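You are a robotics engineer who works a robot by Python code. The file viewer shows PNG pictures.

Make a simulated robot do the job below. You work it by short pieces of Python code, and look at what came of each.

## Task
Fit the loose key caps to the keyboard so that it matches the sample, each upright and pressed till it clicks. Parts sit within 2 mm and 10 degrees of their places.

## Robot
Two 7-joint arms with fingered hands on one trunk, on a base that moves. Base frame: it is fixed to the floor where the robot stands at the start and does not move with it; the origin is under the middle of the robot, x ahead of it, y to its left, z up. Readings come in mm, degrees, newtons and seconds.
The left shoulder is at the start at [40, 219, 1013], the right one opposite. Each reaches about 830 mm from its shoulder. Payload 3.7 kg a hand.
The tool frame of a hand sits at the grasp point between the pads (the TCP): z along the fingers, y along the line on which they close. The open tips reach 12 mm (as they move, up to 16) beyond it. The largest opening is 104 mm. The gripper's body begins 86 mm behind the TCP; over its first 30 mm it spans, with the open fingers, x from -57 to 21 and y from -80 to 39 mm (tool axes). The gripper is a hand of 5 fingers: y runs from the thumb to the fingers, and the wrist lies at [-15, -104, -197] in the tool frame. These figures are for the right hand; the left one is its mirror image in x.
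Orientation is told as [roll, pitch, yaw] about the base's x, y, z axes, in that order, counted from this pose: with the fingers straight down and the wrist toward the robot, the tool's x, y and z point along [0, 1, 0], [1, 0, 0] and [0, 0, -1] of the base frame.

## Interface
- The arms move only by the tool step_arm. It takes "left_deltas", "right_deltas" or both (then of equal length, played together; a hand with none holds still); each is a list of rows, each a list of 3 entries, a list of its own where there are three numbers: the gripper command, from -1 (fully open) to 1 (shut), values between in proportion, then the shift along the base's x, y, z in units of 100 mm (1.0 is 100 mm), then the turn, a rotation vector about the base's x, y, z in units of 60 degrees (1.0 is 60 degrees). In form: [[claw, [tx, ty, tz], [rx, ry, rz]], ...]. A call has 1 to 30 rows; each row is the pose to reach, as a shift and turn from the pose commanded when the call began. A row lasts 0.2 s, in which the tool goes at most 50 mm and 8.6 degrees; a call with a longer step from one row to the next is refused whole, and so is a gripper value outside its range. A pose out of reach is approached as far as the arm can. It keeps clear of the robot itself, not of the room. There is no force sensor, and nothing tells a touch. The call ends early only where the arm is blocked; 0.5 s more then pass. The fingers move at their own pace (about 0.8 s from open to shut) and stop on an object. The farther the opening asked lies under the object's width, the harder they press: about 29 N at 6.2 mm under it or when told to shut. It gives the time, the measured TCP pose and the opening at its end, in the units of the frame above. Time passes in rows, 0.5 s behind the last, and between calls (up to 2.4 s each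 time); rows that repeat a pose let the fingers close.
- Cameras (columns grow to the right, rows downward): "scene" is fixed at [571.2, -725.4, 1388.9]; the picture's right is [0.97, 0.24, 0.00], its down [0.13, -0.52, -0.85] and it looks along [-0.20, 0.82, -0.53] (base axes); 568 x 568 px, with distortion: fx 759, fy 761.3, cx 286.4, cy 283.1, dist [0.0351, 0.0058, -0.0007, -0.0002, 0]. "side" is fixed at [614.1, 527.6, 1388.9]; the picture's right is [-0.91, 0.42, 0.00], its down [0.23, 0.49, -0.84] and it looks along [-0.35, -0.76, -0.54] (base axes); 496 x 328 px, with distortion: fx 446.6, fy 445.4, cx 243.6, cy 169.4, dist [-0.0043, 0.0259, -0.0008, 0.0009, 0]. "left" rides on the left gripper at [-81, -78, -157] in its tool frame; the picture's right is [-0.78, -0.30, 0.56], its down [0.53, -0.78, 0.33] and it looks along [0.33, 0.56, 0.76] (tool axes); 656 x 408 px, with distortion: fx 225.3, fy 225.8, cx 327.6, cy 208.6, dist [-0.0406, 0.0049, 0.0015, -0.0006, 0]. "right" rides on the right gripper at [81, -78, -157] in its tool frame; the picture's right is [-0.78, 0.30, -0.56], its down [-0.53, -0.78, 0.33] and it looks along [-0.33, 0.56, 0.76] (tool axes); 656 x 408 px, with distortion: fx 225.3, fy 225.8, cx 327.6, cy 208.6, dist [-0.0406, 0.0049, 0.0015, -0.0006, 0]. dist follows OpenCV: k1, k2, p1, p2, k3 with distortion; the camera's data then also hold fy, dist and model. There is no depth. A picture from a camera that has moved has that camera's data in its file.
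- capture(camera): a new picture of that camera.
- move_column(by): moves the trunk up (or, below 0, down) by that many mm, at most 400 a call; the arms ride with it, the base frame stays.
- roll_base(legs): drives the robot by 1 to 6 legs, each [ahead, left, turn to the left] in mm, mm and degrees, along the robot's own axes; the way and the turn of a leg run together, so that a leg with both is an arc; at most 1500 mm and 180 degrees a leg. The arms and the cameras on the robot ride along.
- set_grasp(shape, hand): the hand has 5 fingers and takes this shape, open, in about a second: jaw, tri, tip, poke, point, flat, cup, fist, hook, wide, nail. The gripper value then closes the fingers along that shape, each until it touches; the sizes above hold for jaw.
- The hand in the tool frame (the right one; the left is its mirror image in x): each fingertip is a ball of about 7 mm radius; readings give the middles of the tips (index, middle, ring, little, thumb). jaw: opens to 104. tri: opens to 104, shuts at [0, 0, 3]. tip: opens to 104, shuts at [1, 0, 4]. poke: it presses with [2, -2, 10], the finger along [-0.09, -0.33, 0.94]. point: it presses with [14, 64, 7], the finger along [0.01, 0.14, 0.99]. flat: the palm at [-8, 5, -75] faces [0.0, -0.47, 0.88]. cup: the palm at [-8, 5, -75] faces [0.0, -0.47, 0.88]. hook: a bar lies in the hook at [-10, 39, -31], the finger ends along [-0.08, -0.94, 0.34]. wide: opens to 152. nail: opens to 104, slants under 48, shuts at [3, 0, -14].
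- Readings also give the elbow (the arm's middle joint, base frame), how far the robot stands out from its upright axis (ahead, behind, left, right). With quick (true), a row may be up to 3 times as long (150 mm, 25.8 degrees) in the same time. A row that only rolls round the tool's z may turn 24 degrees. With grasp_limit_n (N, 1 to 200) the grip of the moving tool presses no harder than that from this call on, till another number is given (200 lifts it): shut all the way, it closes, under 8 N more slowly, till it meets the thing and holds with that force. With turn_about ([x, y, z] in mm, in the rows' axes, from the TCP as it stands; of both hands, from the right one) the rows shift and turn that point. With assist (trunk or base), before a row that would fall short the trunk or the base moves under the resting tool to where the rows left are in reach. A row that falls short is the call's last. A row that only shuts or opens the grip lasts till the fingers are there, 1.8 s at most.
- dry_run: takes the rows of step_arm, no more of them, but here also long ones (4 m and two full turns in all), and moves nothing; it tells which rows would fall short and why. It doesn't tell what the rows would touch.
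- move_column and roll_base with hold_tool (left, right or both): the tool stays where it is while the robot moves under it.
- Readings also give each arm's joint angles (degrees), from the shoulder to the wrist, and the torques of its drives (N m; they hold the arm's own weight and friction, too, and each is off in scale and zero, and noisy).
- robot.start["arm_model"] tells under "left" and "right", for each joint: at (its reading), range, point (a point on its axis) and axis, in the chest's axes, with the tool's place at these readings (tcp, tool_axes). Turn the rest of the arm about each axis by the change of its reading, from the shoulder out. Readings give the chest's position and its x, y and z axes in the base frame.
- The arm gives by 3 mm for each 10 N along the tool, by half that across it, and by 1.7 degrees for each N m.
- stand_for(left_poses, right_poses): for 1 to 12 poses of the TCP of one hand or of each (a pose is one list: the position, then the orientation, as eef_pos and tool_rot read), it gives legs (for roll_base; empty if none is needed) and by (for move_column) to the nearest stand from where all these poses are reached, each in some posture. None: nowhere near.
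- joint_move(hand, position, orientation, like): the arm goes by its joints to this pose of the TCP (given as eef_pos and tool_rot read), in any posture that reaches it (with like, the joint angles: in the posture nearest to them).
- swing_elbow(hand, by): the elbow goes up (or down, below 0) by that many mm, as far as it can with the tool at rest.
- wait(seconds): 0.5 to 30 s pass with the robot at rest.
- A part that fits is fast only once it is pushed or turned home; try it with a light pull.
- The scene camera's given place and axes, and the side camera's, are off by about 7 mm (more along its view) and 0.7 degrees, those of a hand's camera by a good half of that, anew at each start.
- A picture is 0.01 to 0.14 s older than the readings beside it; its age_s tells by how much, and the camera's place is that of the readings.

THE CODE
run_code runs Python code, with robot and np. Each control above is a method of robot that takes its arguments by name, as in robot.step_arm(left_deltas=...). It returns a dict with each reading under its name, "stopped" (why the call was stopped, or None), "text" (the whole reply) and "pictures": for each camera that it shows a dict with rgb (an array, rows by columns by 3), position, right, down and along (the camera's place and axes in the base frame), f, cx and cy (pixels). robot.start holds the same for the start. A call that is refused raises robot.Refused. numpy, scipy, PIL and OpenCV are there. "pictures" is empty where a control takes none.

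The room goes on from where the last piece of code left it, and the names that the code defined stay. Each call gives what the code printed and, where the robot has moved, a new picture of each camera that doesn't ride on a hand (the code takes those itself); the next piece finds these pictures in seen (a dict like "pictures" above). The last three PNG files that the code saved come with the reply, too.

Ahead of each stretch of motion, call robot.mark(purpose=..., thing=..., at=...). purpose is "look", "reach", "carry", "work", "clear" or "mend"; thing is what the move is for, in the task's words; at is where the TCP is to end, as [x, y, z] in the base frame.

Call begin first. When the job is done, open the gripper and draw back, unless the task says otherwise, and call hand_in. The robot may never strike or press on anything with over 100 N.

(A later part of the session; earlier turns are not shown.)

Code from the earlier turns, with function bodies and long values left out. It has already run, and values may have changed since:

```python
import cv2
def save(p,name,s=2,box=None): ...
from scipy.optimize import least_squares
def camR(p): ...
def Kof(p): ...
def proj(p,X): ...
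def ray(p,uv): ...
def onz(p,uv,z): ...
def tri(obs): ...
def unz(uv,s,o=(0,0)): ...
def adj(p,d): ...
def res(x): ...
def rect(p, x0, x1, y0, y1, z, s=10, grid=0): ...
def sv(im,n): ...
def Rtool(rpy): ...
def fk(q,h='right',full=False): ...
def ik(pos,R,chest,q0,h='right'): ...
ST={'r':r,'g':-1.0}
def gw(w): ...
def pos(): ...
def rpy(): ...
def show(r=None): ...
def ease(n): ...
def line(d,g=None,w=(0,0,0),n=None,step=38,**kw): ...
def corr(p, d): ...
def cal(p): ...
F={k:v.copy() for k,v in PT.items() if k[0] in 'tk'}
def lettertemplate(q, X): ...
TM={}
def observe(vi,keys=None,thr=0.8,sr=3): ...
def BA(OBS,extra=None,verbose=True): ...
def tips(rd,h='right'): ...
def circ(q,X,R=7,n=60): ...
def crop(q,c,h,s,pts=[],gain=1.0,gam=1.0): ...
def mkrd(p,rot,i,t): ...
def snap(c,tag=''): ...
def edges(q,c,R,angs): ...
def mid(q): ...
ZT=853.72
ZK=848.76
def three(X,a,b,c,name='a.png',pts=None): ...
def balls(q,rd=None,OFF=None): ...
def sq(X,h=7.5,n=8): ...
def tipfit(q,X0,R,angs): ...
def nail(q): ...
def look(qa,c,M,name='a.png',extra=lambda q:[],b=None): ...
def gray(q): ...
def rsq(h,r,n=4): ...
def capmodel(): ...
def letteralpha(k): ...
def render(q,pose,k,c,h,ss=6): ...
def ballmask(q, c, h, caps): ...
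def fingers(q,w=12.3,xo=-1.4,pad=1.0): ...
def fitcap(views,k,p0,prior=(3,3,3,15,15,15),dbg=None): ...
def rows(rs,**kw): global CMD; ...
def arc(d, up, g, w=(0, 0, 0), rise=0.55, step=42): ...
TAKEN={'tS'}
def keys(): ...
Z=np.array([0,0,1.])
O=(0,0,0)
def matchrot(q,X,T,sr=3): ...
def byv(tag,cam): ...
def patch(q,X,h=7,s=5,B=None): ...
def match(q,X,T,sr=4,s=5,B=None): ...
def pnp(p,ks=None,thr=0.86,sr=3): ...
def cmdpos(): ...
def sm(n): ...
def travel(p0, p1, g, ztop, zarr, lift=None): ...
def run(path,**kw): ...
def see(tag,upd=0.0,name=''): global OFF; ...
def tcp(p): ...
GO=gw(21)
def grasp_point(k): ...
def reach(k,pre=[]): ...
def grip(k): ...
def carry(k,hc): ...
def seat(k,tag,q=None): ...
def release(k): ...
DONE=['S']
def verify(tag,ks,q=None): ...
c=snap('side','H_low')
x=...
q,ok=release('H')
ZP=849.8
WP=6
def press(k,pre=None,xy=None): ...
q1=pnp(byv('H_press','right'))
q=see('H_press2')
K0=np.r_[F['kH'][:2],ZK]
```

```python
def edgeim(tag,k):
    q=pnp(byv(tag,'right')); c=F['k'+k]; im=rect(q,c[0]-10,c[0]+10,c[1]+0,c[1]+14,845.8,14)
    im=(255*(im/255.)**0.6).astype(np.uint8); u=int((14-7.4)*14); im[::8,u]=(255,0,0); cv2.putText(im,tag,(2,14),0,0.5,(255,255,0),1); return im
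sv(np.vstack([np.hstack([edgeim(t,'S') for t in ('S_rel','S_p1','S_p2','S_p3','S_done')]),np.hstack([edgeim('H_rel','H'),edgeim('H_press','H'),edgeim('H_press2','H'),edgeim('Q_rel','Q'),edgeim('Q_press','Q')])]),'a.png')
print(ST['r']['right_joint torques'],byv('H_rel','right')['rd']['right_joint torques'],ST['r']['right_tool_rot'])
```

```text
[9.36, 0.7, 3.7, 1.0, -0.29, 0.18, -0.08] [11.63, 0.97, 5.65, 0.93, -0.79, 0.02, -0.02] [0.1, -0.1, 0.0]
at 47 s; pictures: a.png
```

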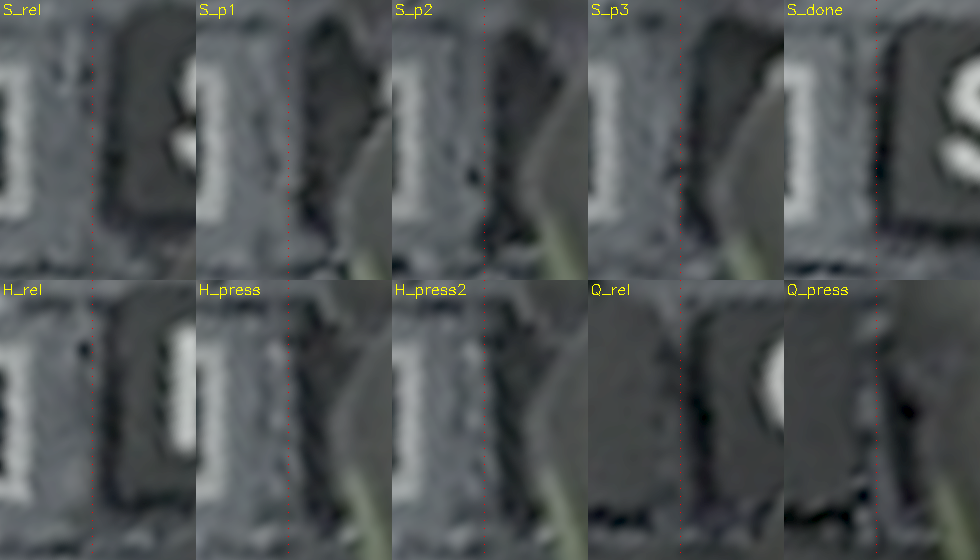

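```python
rows([(gw(WP),-Z*2,O)]); show()
q=see('H_press3'); print(nail(q)-cmdpos(),nail(q),ST['r']['right_joint torques'])
sv(np.hstack([edgeim(t,'H') for t in ('H_rel','H_press','H_press3')]),'a.png')
c=snap('side','H_press3'); look(q,c,K0,'p.png',extra=lambda q:[proj(q,sq(K0))])
```

```text
t 48.1 pos [332.1, -107.2, 833.4] rot [0.3, -0.3, 0.0] w 5.6 idx [4.0, 8.0, -15.4] th [2.4, -7.4, -18.3] stop None
[1.62 0.69 4.9 ] [ 329.44 -102.84  852.7 ] [8.06, 1.64, 2.45, 0.49, 0.35, 0.27, -0.19]
at 48 s; pictures: scene, side, a.png, p.png
```

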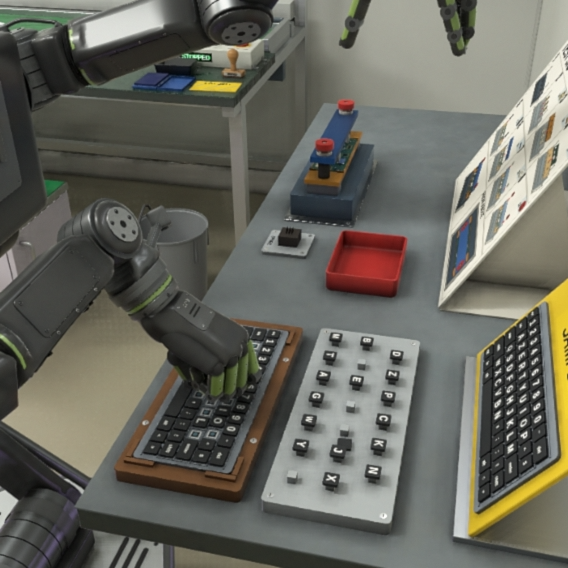

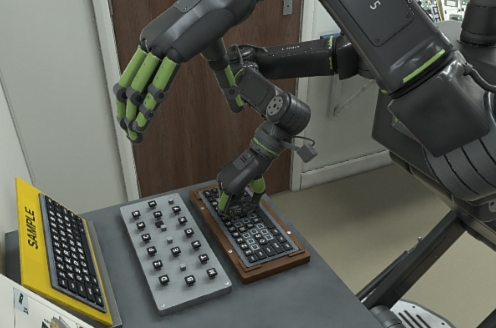

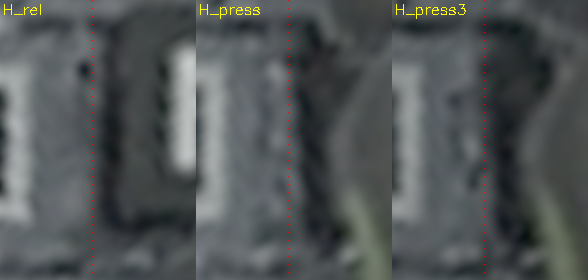

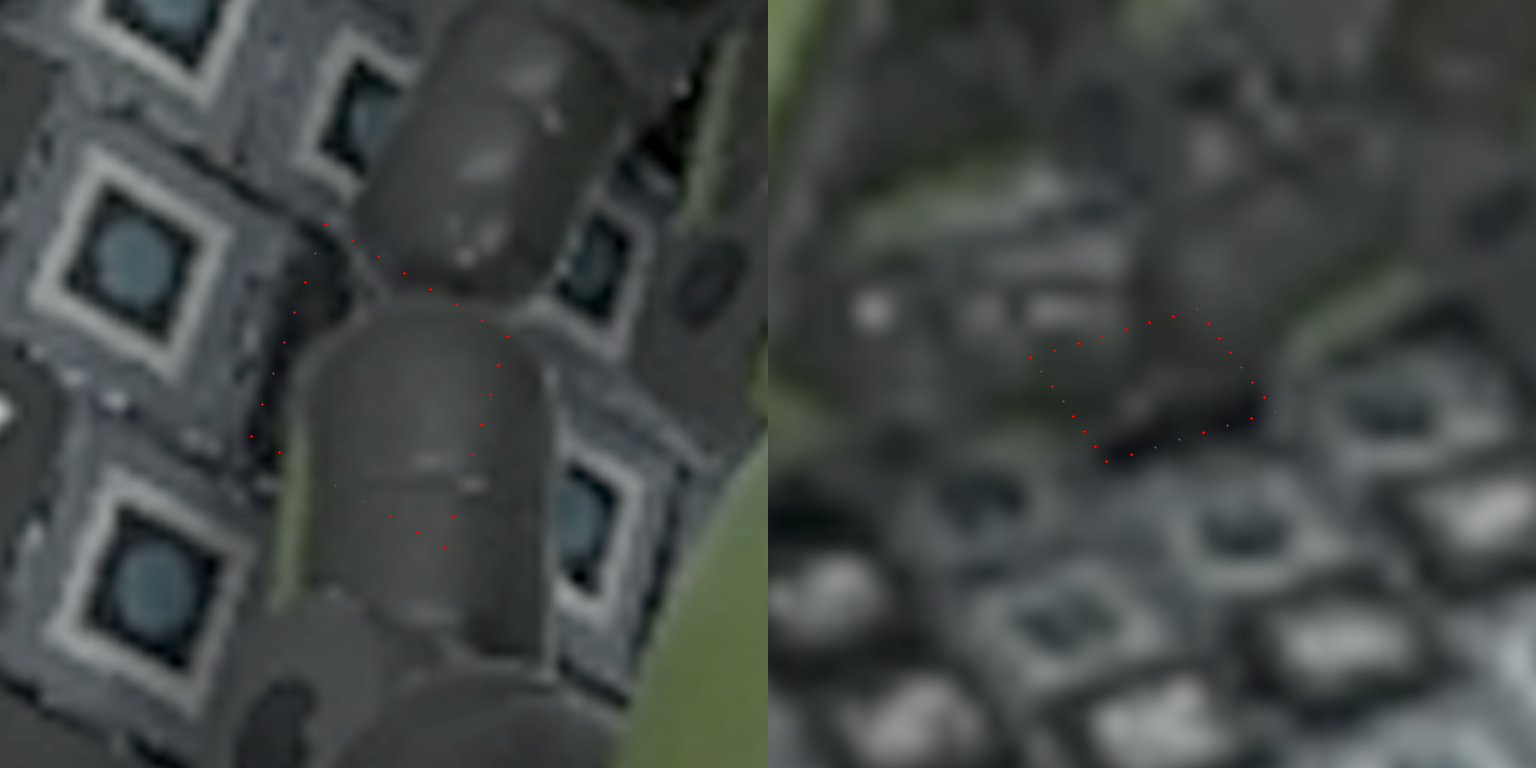

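```python
TAKEN.add('kH'); DONE.append('H')
ZP=848.6
robot.mark(purpose='mend',thing='key cap Q',at=tcp(np.r_[F['kQ'][:2],855]))
p0=cmdpos(); G3=gw(WP); cq=np.r_[F['kQ'][:2]+[0.2,-0.8],0]
path=[(G3,np.r_[p0[:2],856]),(G3,np.r_[p0[:2],863])]+[(G3,np.r_[p0[:2]+(cq-p0)[:2]*s_,z]) for s_,z in zip(sm(4),(867,868,866,862))]
run(path+[(G3,cq+Z*857.5),(G3,cq+Z*854.5),(G3,cq+Z*851.5),(G3,cq+Z*ZP)])
q=see('Q_press2'); show(); print(nail(q)-cmdpos(),nail(q),ST['r']['right_joint torques'])
sv(np.hstack([edgeim(t,'Q') for t in ('Q_rel','Q_press','Q_press2')]),'a.png')
q,ok=reach('J',[(G3,cq+Z*858),(GO,cq+Z*866)]); print(ok); verify('J_at',['S','Q','H'],q)
```

```text
t 50.6 pos [332.0, -19.5, 834.6] rot [0.4, -0.2, 0.0] w 8.1 idx [4.5, 9.6, -16.0] th [2.6, -10.5, -16.8] stop None
[1.41 0.85 4.75] [328.86 -15.55 853.35] [9.54, 0.61, 2.91, -0.15, 0.04, 0.11, -0.15]
J at: n 33 0.055 err [ 0.09  0.78 -0.08] cap moved [0.07 0.01] -0.6 0.981 w 19.8 stop None
True
  seat S None [('side', array([-0.32,  0.21]), 0.91)]
  seat Q None [('side', array([-0.42, -0.07]), 0.89)]
  seat H [-0.49  0.01 -0.15] [('side', array([-0.47,  0.15]), 0.84), ('scene', array([-0.37, -0.19]), 0.9)]
at 53 s; pictures: scene, side, a.png
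```

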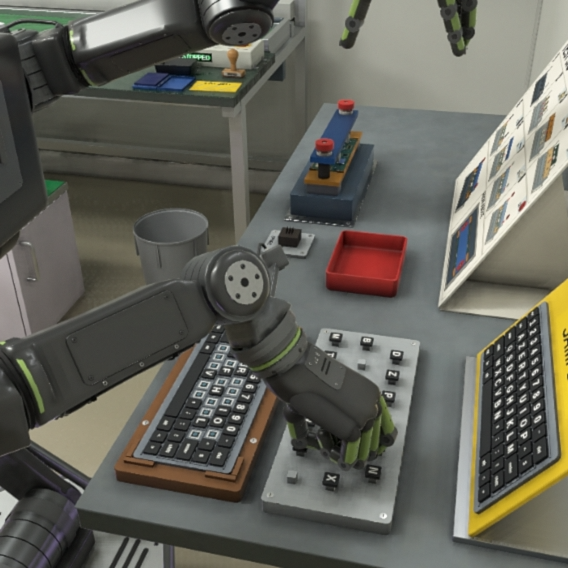

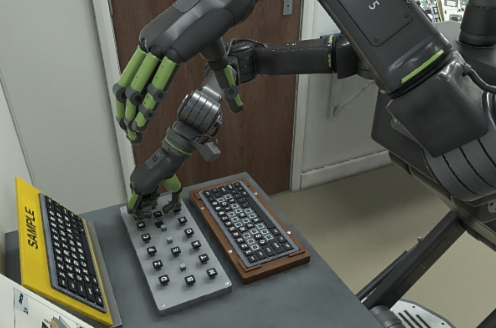

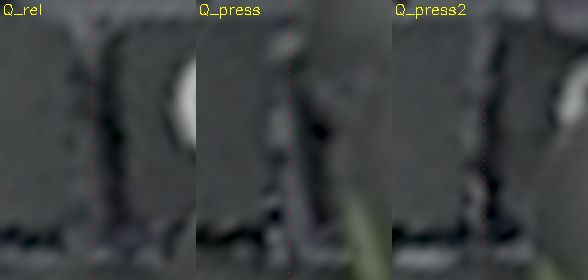

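```python
def kbshift(tag,apply=False,cs=('scene',)):
    A=[];Bv=[]
    for c in cs:
        v=cal(byv(tag,c)); gray(v)
        for k in keys():
            if k[0] in 'kcl' and TM.get(k) is not None and k not in('cS',):
                X,s_=match(v,F[k],TM[k],2)
                if X is not None and s_>0.8:
                    X0,s0=match(cal(byv('col',c)),F0[k],TM[k],2)
                    if X0 is not None and s0>0.8: A.append(F0[k][:2]); Bv.append((X-X0)[:2])
    A=np.array(A)-[327,-90]; Bv=np.array(Bv)
    s=least_squares(lambda x:np.r_[x[0]-x[2]*A[:,1]/100-Bv[:,0],x[1]+x[2]*A[:,0]/100-Bv[:,1]],np.zeros(3),loss='cauchy',f_scale=0.1)
    if apply:
        for k in F0:
            if k[0] in 'kcl': a=F0[k][:2]-[327,-90]; F[k]=F0[k]+[s.x[0]-s.x[2]*a[1]/100,s.x[1]+s.x[2]*a[0]/100,0]
    return s.x,len(A)
F0={k:v.copy() for k,v in F.items()}
for t in ('S_done','H_at','J_at'): print(t,kbshift(t),kbshift(t,cs=('side',)))
v=cal(byv('J_at','scene')); print([(k,(match(v,F[k],TM[k],3)[0]-F[k])[:2]) for k in ('tB','tD','tZ','tN')])
q=pnp(byv('J_at','right'),[k for k in keys() if k[0] in 'tm']); print([(k,(match(q,F[k],TM[k],3)[0]-F[k])[:2]) for k in ('c5','c6','c7','c8','c9') if match(q,F[k],TM[k],3)[0] is not None])
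```

```text
S_done (array([ 0.03, -0.1 , -0.02]), 33) (array([ 0.02, -0.08, -0.03]), 13)
H_at (array([ 0.02, -0.25, -0.02]), 43) (array([ 0.05, -0.25,  0.01]), 11)
J_at (array([-0.37, -0.17,  0.03]), 31) (array([-0.37, -0.17,  0.04]), 14)
[('tB', array([0.  , 0.01])), ('tD', array([-0.04,  0.01])), ('tZ', array([-0.05, -0.05])), ('tN', array([0.02, 0.02]))]
[]
at 53 s; pictures: none, as the robot has not moved
```

```python
def addplaced(k):
    TAKEN.add('k'+k); 
    if k not in DONE: DONE.append(k)
def verify(tag,ks,q=None):
    snap('side',tag); snap('scene',tag); sh,n=kbshift(tag,True,('scene','side')); print('  keyboard',sh,n); out={}
    for k in ks:
        d,an,info=seat(k,tag,q); print('  seat',k,d,info)
        if d is not None: out[k]=bool(abs(d[2])<0.45 and np.abs(d[:2]).max()<0.6)
        elif info: out[k]=bool(np.abs(info[0][1]).max()<0.5)
        else: out[k]=None
    return out
kbshift('J_at',True,('scene','side'))
def grip(k):
    rows([(1,O,O)],grasp_limit_n=5); TAKEN.add('t'+k)
    q=see(k+'_grip'); x,e=fitcap([(q,16,fingers(q),1)],'t'+k,np.r_[nail(q)[:2]+[-1.3,0],ZT,0,0,0],prior=(3,3,.3,6,6,10),dbg='g.png')
    hc=x[:3]-nail(q); w=ST['r']['right_width']; print(k,'grip: w',w,'hc',hc,'rot',x[3:],'fit',round(e,2))
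    return q,np.array([-1.8,hc[1]+0.3,-4.4]),(7.5<w<12 and np.abs(x[3:]).max()<8 and e<2)
def carry(k,hc,zr=857.0):
    tg=np.r_[F['k'+k][:2]-hc[:2],zr]; robot.mark(purpose='carry',thing='key cap '+k,at=tcp(tg)); p0=cmdpos()
    run(travel(p0,tg,1,870,864,lift=p0[2]+6))
    for it in range(3):
        q=see(k+'_low',0.3 if it==0 else 0); x,e=fitcap([(q,16,fingers(q),1)],'t'+k,np.r_[nail(q)+hc,0,0,0],prior=(3,3,.1,2,2,6),dbg='h.png')
        err=np.r_[(x[:3]-F['k'+k])[:2],nail(q)[2]-zr]; slip=x[:3]-nail(q)-hc
        print(k,'low: n',q['n'],q['rms'],'err',err,'slip',slip,'yaw',x[5].round(1),'w',ST['r']['right_width'],'stop',ST['r']['stopped'])
        if np.abs(slip).max()>1.5 or ST['r']['right_width']<7: return q,False
        if np.abs(err[:2]).max()<0.9 and err[2]<1.1: return q,True
        rows([(1,-0.75*np.r_[err[:2],max(err[2],0)],O)])
    return q,False
ZP=847.8
def press(k):
    c=np.r_[F['k'+k][:2]+[0.2,-0.9],0]; p0=cmdpos(); robot.mark(purpose='work',thing='key cap '+k,at=tcp(c+Z*853)); G3=gw(WP)
    run([(GO,np.r_[p0[:2],860.3]),(G3,c+Z*862),(G3,c+Z*861),(G3,c+Z*857.5),(G3,c+Z*854),(G3,c+Z*850.8),(G3,c+Z*ZP)],grasp_limit_n=20)
    q=see(k+'_press'); f=ST['r']['right_fingertips']; print(k,'press: give',nail(q)-cmdpos(),'z',nail(q)[2].round(2),'w',ST['r']['right_width'],f[0],f[4],'stop',ST['r']['stopped'])
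    sv(np.hstack([edgeim(k+'_rel',k),edgeim(k+'_press',k)]),'p.png'); addplaced(k)
    return [(G3,c+Z*857),(GO,c+Z*866)]
def cycle(k,nxt,zr=857.0):
    q,hc,ok=grip(k)
    if not ok: print('GRIP?'); return False
    q,ok=carry(k,hc,zr)
    if not ok: print('CARRY?'); return False
    q,ok=release(k)
    if not ok: print('LANDING?'); return False
    pre=press(k); ST['pre']=pre
    if nxt is None: return True
    q,ok=reach(nxt,pre); v=verify(nxt+'_at',[k],q); print('  home:',v)
    return ok and v[k] is not False
print(cycle('J','X'))
```

```text
J grip: w 8.8 hc [-0.76 -0.11 -4.52] rot [ 1.16  1.86 -1.33] fit 0.77
J low: n 63 0.053 err [ 0.86 -1.42  0.15] slip [ 0.77 -0.4  -0.01] yaw -0.4 w 8.9 stop None
J low: n 64 0.045 err [ 0.25 -0.25  0.17] slip [ 0.74 -0.39 -0.01] yaw -0.0 w 8.9 stop None
J released: [0.46 0.35 1.02] [('hand', array([ 0.96, -0.16]), -5.1, 0.972), ('side', array([-0.08, -0.89]), 0.9)]
J press: give [1.73 0.88 4.11] z 851.91 w 5.6 [5.1, 4.4, -16.8] [2.9, -6.8, -18.4] stop None
X at: n 25 0.054 err [-0.06  0.15  0.3 ] cap moved [ 0.38 -0.13] -0.6 0.971 w 22.0 stop None
  keyboard [-0.38 -0.2   0.03] 31
  seat J [ 0.04 -0.1   1.08] [('side', array([-0.45, -1.34]), 0.87), ('scene', array([-0.52,  1.12]), 0.92)]
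  home: {'J': False}
False
at 63 s; pictures: scene, side, h.png, r.png, p.png
```

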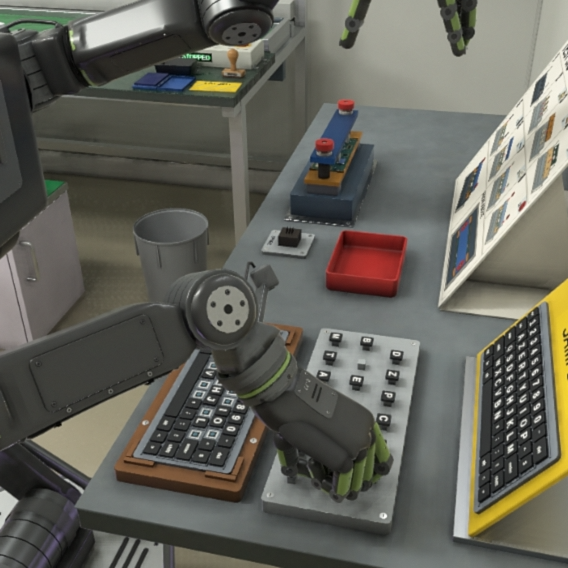

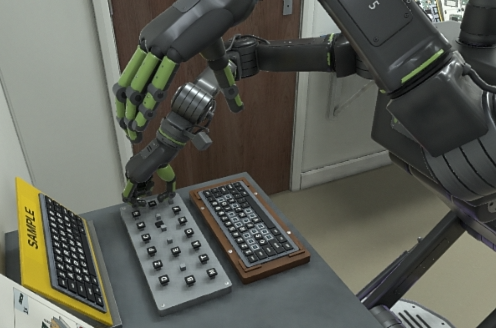

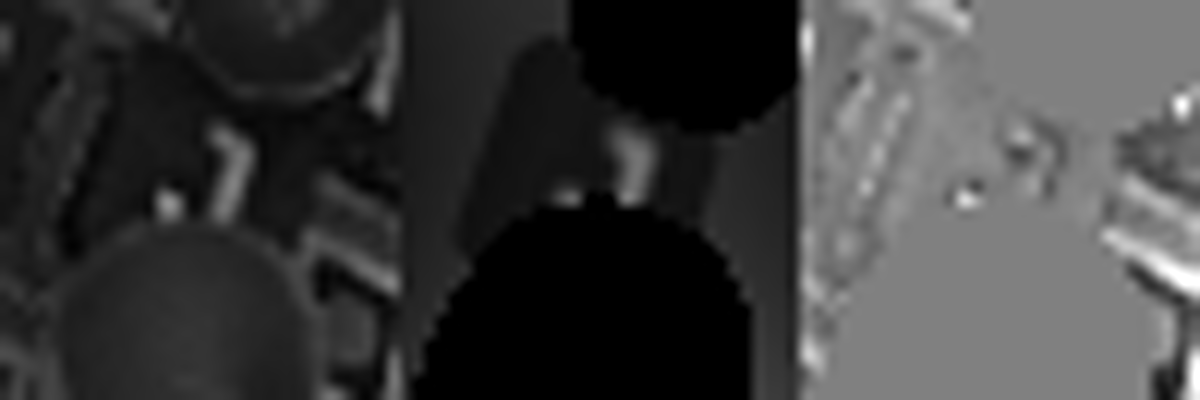

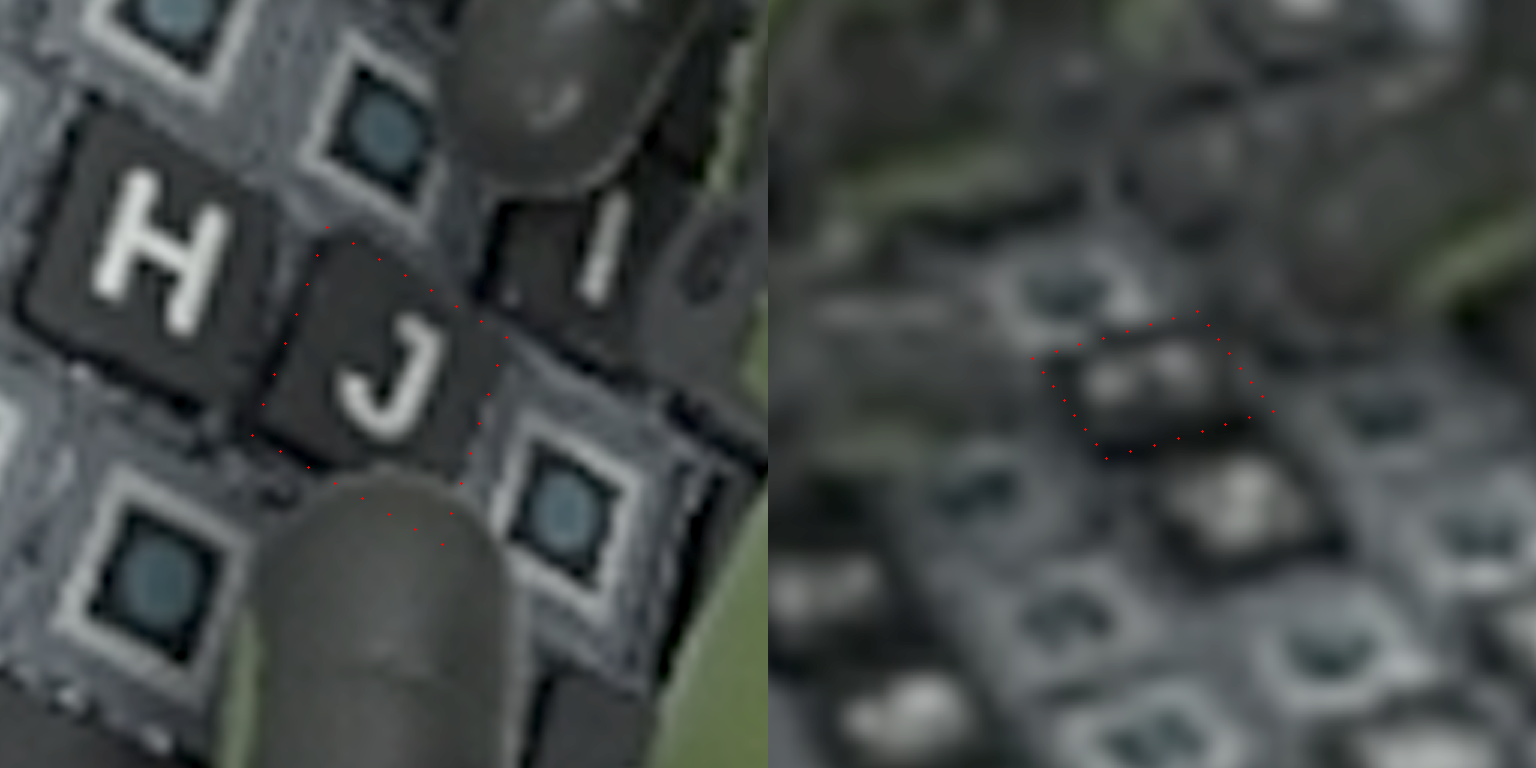

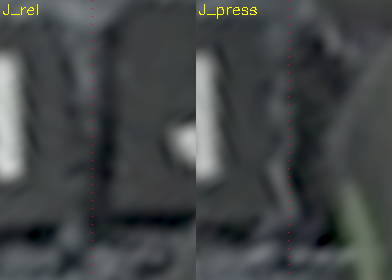

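```python
ZP=847.2
def down(c): 
    G3=gw(WP); return [(G3,c+Z*857.5),(G3,c+Z*854),(G3,c+Z*850.5),(G3,c+Z*ZP)]
def pressed(k):
    q=see(k+'_press'); f=ST['r']['right_fingertips']; print(k,'press: give',nail(q)-cmdpos(),'z',nail(q)[2].round(2),'w',ST['r']['right_width'],f[0],f[4],'t',ST['r']['time_s'],'stop',ST['r']['stopped'])
    sv(np.hstack([edgeim(k+'_rel',k),edgeim(k+'_press',k)]),'p'+k+'.png'); addplaced(k); return q
def press(k):
    c=np.r_[F['k'+k][:2]+[0.2,-0.9],0]; p0=cmdpos(); robot.mark(purpose='work',thing='key cap '+k,at=tcp(c+Z*853)); G3=gw(WP)
    run([(GO,c+Z*861),(G3,c+Z*861)]+down(c),grasp_limit_n=20)
    pressed(k); return [(G3,c+Z*857),(GO,c+Z*866)]
def repress(k):
    robot.mark(purpose='mend',thing='key cap '+k,at=tcp(np.r_[F['k'+k][:2],853]))
    p0=cmdpos(); G3=gw(WP); c=np.r_[F['k'+k][:2]+[0.2,-0.9],0]; n=int(max(2,np.ceil(np.linalg.norm((c-p0)[:2])/30)+1))
    path=[(G3,np.r_[p0[:2],855]),(G3,np.r_[p0[:2],863])]+[(G3,np.r_[p0[:2]+(c-p0)[:2]*s_,867 if s_<1 else 862]) for s_ in sm(n)]
    run(path+down(c)); pressed(k); return [(G3,c+Z*857),(GO,c+Z*866)]
def grip(k):
    rows([(1,O,O)],grasp_limit_n=5); TAKEN.add('t'+k)
    q=see(k+'_grip'); x,e=fitcap([(q,16,fingers(q),1)],'t'+k,np.r_[nail(q)[:2]+[-1.3,0],ZT,0,0,0],prior=(3,3,.3,6,6,10),dbg='g.png')
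    hc=x[:3]-nail(q); w=ST['r']['right_width']; print(k,'grip: w',w,'hc',hc,'rot',x[3:],'fit',round(e,2))
    return q,np.array([-1.5,hc[1]+0.1,-4.4]),(7.5<w<12 and np.abs(x[3:]).max()<8 and e<2)
if cycle('X',None):
    pre=repress('J'); q,ok=reach('E',pre); print(ok,verify('E_at',['X','J'],q))
```

```text
X grip: w 10.8 hc [-0.95 -0.77 -4.48] rot [ 3.51 -4.88  2.29] fit 0.72
X low: n 56 0.053 err [0.3  0.61 0.52] slip [ 0.47  0.18 -0.01] yaw 0.6 w 10.7 stop None
X released: [-0.29 -0.13  1.26] [('hand', array([ 0.42, -0.94]), 6.3, 0.963), ('side', array([-1.01, -1.26]), 0.91)]
X press: give [0.65 0.29 7.11] z 854.31 w 8.2 [3.9, 10.0, -14.9] [2.2, -11.5, -15.7] t 70.4 stop None
J press: give [ 1.74 -0.39  4.74] z 851.94 w 6.3 [3.6, 5.7, -18.2] [2.6, -6.9, -18.0] t 72.9 stop None
E at: n 43 0.045 err [ 0.57 -0.05  0.03] cap moved [-0.04  0.02] -0.6 0.984 w 21.2 stop None
  keyboard [-0.39 -0.14  0.01] 53
  seat X [-0.45 -0.02  1.11] [('side', array([-1.24, -1.26]), 0.91), ('scene', array([-0.82,  1.26]), 0.88)]
  seat J [ 0.11  0.27 -0.26] [('side', array([0.46, 0.67]), 0.9), ('scene', array([0.03, 0.07]), 0.93)]
True {'X': False, 'J': True}
at 75 s; pictures: scene, side, r.png, pX.png, pJ.png
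```

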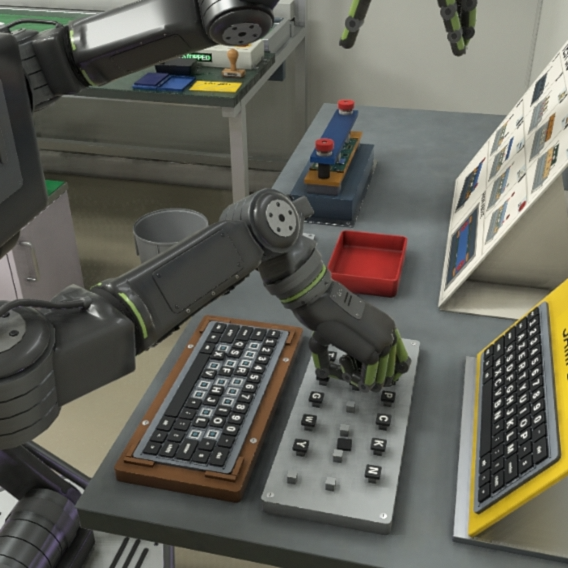

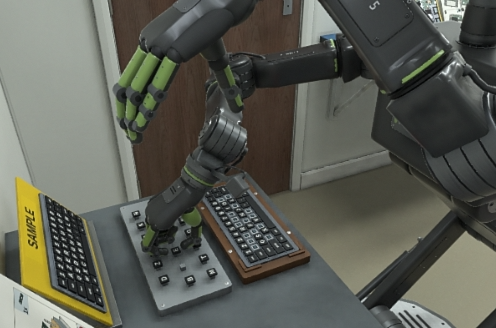

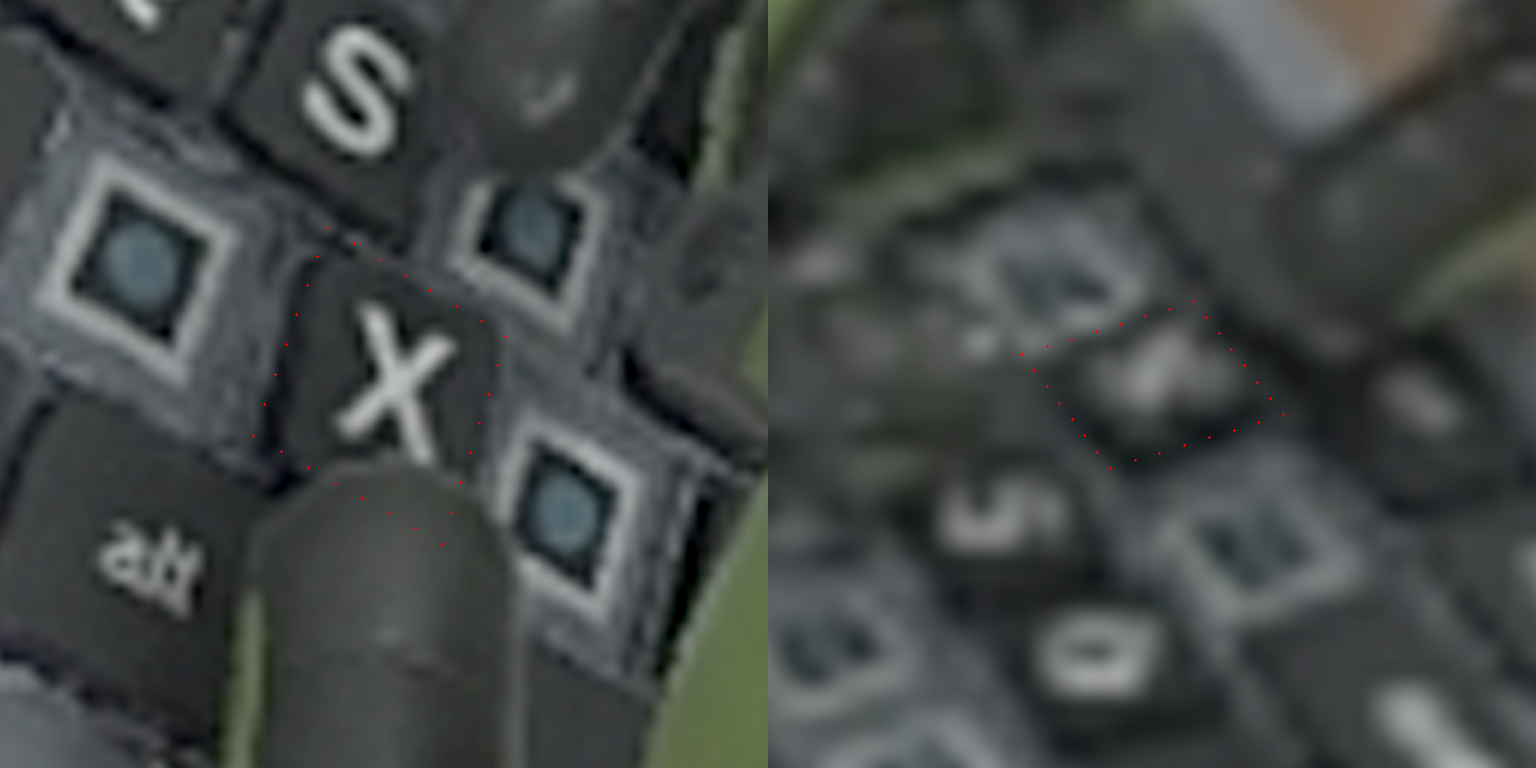

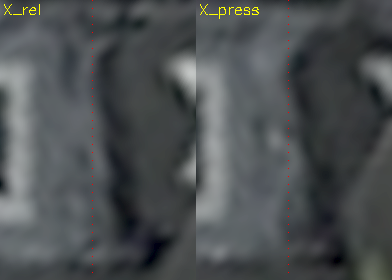

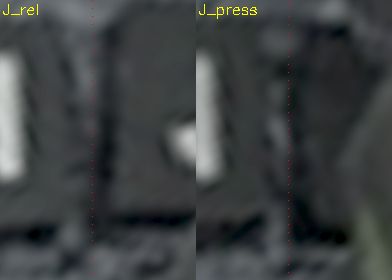

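```python
GW=gw(56); TH=np.array([-36.0,-1.0,0]); ZP=866.6
def pressxy(k): return np.r_[F['k'+k][:2]-TH[:2]+[-0.6,-0.3],0]
def down(c): return [(GW,c+Z*877),(GW,c+Z*873.3),(GW,c+Z*869.8),(GW,c+Z*ZP)]
def pressed(k):
    q=see(k+'_press'); f=ST['r']['right_fingertips']; th=balls(q)[1]
    print(k,'press: give',nail(q)-cmdpos(),'z',nail(q)[2].round(2),'w',ST['r']['right_width'],f[0],f[4],'thumb',th-np.r_[F['k'+k][:2],ZK],'t',ST['r']['time_s'],'stop',ST['r']['stopped'])
    c_=snap('side',k+'_press'); K0=np.r_[F['k'+k][:2],ZK]; look(q,c_,K0,'p.png',extra=lambda q:[proj(q,sq(K0))]); addplaced(k); return q
def press(k):
    c=pressxy(k); p0=cmdpos(); robot.mark(purpose='work',thing='key cap '+k,at=tcp(c+Z*871))
    d=c-np.r_[p0[:2],0]; b=np.r_[p0[:2],0]
    run([(GO,b+Z*865),(GO,b+0.3*d+Z*880),(GW,b+0.75*d+Z*886),(GW,c+Z*885),(GW,c+Z*881.5)]+down(c),grasp_limit_n=20)
    pressed(k); return c
def repress(k):
    c=pressxy(k); robot.mark(purpose='mend',thing='key cap '+k,at=tcp(c+Z*871))
    p0=cmdpos(); n=int(max(2,np.ceil(np.linalg.norm((c-p0)[:2])/30)+1))
    run([(GW,np.r_[p0[:2],875]),(GW,np.r_[p0[:2],882])]+[(GW,np.r_[p0[:2]+(c-p0)[:2]*s_,885 if s_<1 else 881.5]) for s_ in sm(n)]+down(c)); pressed(k); return c
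q,hc,ok=grip('E')
if ok: q,ok=carry('E',hc,856.2)
if ok: q,ok=release('E')
if ok: press('E')
```

```text
E grip: w 10.2 hc [-1.02  0.43 -3.91] rot [0.84 0.1  4.  ] fit 0.83
E low: n 61 0.097 err [ 0.3  -0.55 -0.18] slip [ 0.37 -0.25 -0.01] yaw 2.9 w 10.1 stop None
E released: [ 0.3  -0.2   0.88] [('hand', array([ 0.64, -0.51]), 4.7, 0.974), ('side', array([-0.12, -1.33]), 0.92)]
E press: give [-0.35  0.73  0.41] z 867.01 w 56.0 [0.1, 34.6, -8.4] [-0.2, -35.2, -8.9] thumb [-0.13 -0.37 14.01] t 82.0 stop None
at 82 s; pictures: scene, side, h.png, r.png, p.png
```

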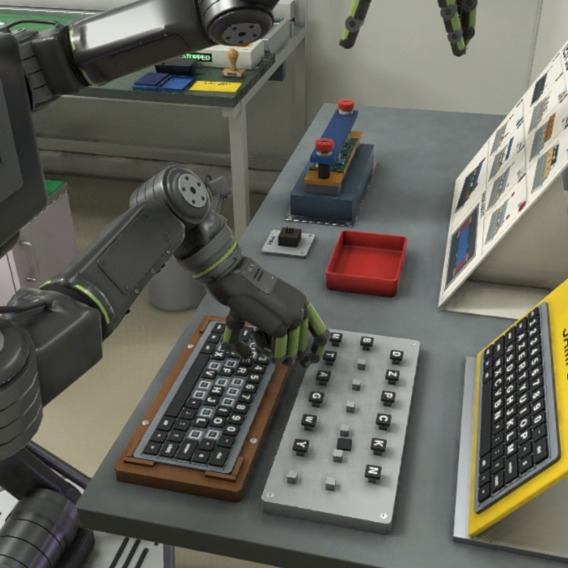

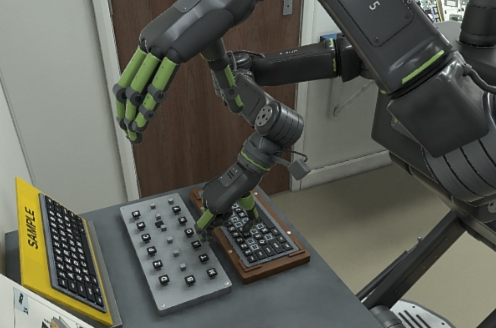

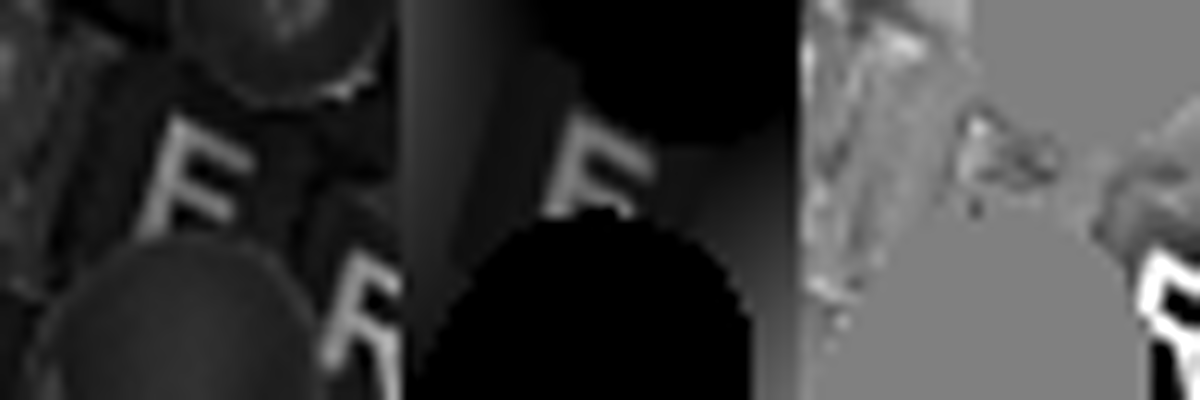

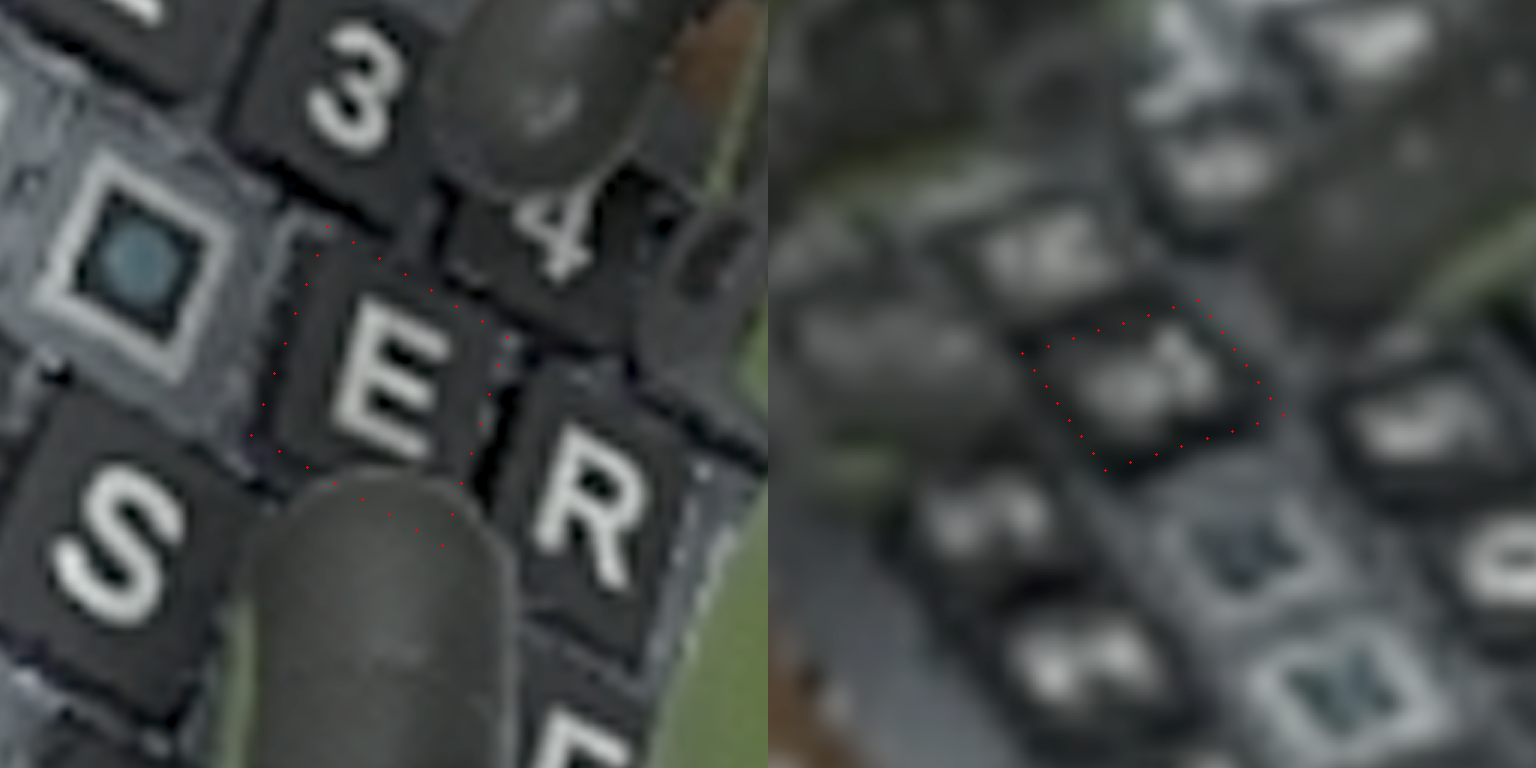

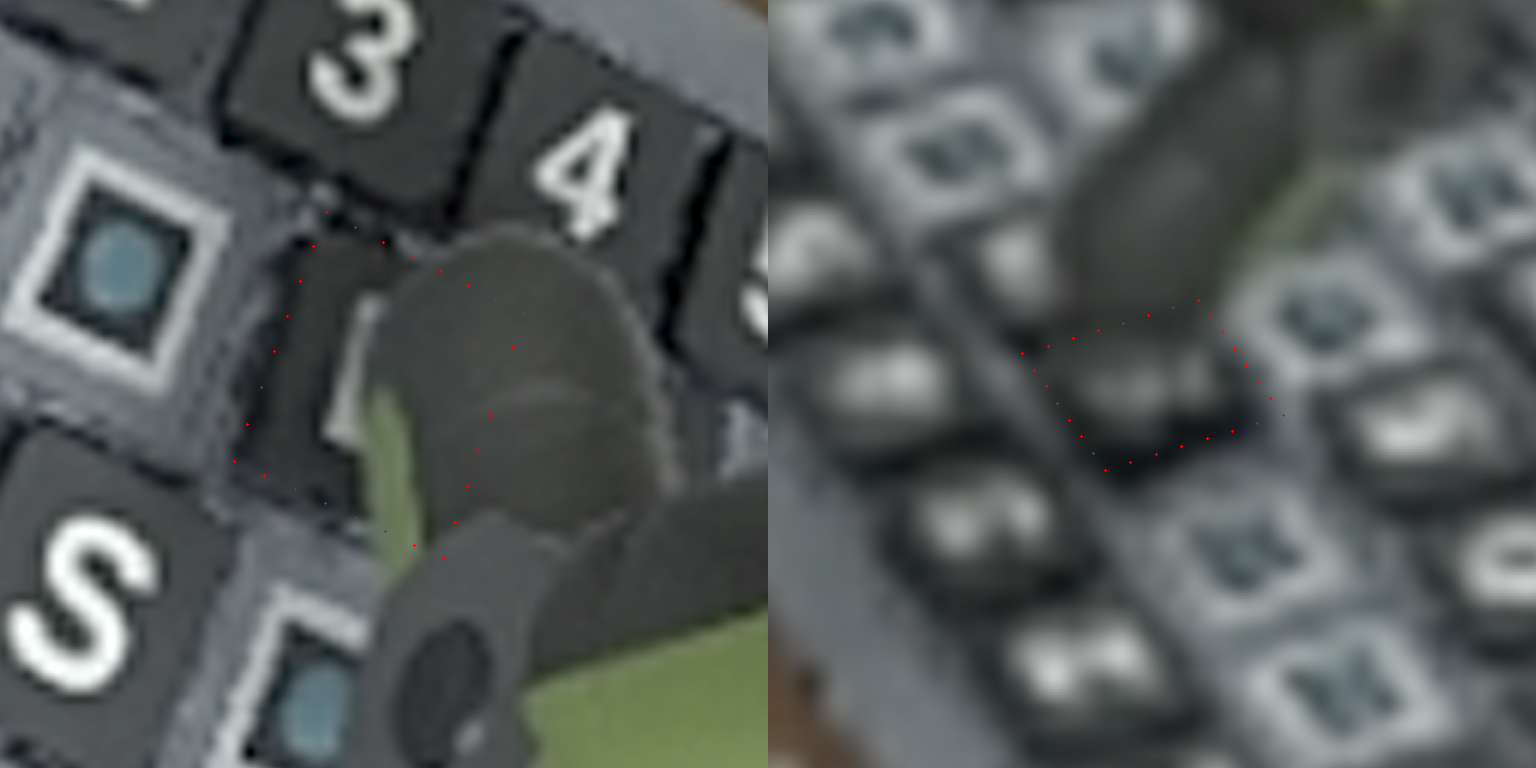

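```python
ZP=854.6
def down(c): return [(GW,c+Z*864.5),(GW,c+Z*861),(GW,c+Z*857.6),(GW,c+Z*ZP)]
run(down(pressxy('E'))); q=pressed('E')
sv(np.hstack([edgeim(t,'E') for t in ('E_rel','E_press')]),'a.png')
```

```text
E press: give [-1.17  1.18  6.28] z 860.88 w 55.4 [0.1, 34.6, -8.4] [-0.3, -34.7, -9.9] thumb [-0.4  -0.07  9.  ] t 83.0 stop None
at 83 s; pictures: scene, side, p.png, a.png
```

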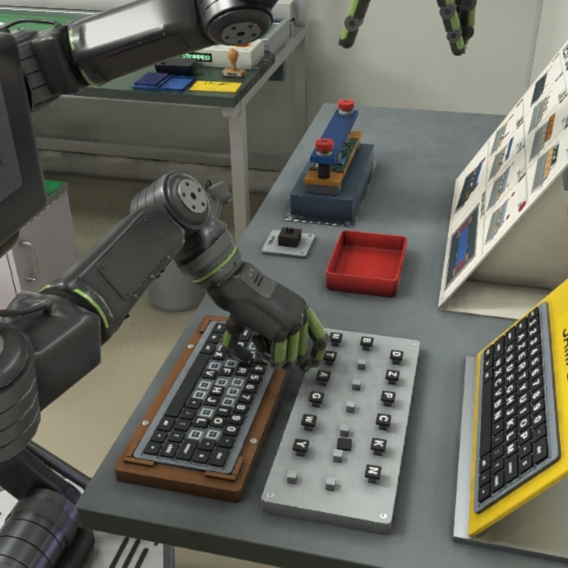

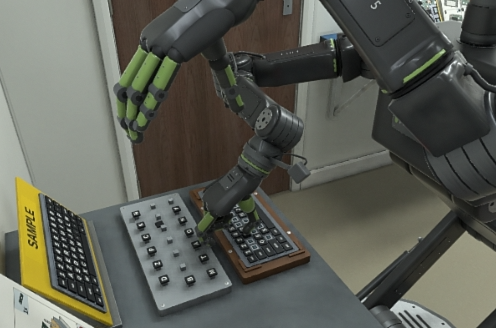

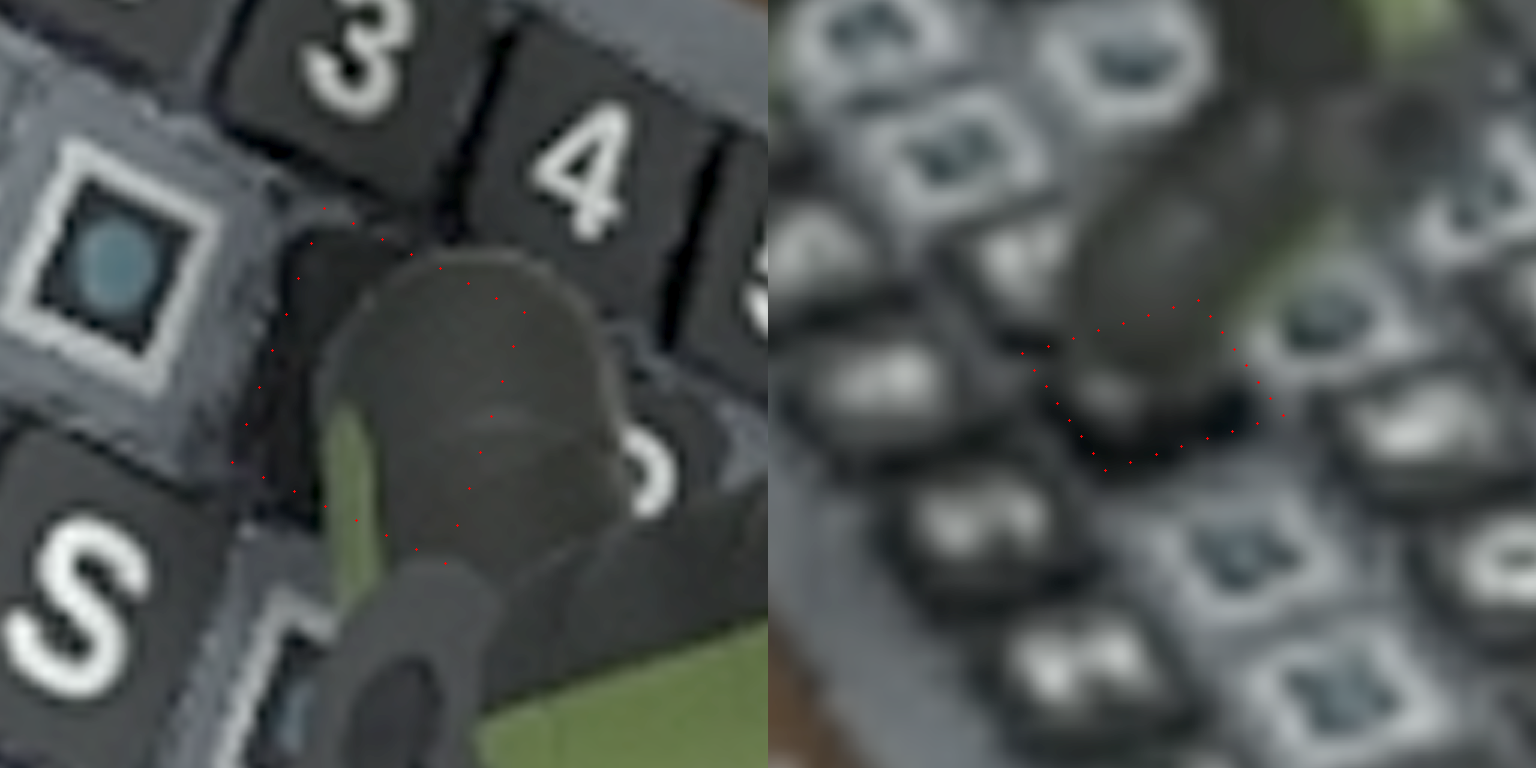

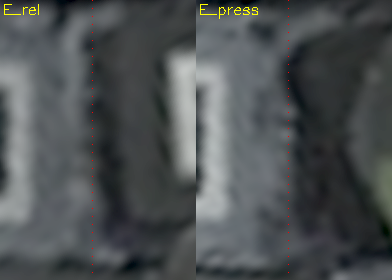

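```python
c=pressxy('X'); robot.mark(purpose='mend',thing='key cap X',at=tcp(c+Z*861)); p0=cmdpos()
run([(GW,np.r_[p0[:2],863]),(GW,np.r_[p0[:2],870]),(GW,np.r_[(p0[:2]+c[:2])/2,873]),(GW,c+Z*870)])
q=see('X_hov',0.2); print(nail(q)-cmdpos()); print(verify('X_hov',['E','X'],q))
sv(rect(q,298,372,-75,25,ZK,10,10),'a.png')
sv(rect(cal(byv('X_hov','side')),298,372,-75,25,ZK,10,10),'b.png')
```

```text
[-0.53 -0.7   0.09]
  keyboard [ 0.09 -0.26 -0.22] 42
  seat E [-0.4  -0.07  1.02] [('hand', array([-0.28, -0.49]), -3.4, 0.981), ('side', array([-0.84, -1.36]), 0.92), ('scene', array([-0.67,  1.37]), 0.9)]
  seat X [-0.31  0.12  0.92] [('side', array([-0.85, -0.86]), 0.9), ('scene', array([-0.71,  1.24]), 0.88)]
{'E': False, 'X': False}
at 84 s; pictures: scene, side, a.png, b.png
```

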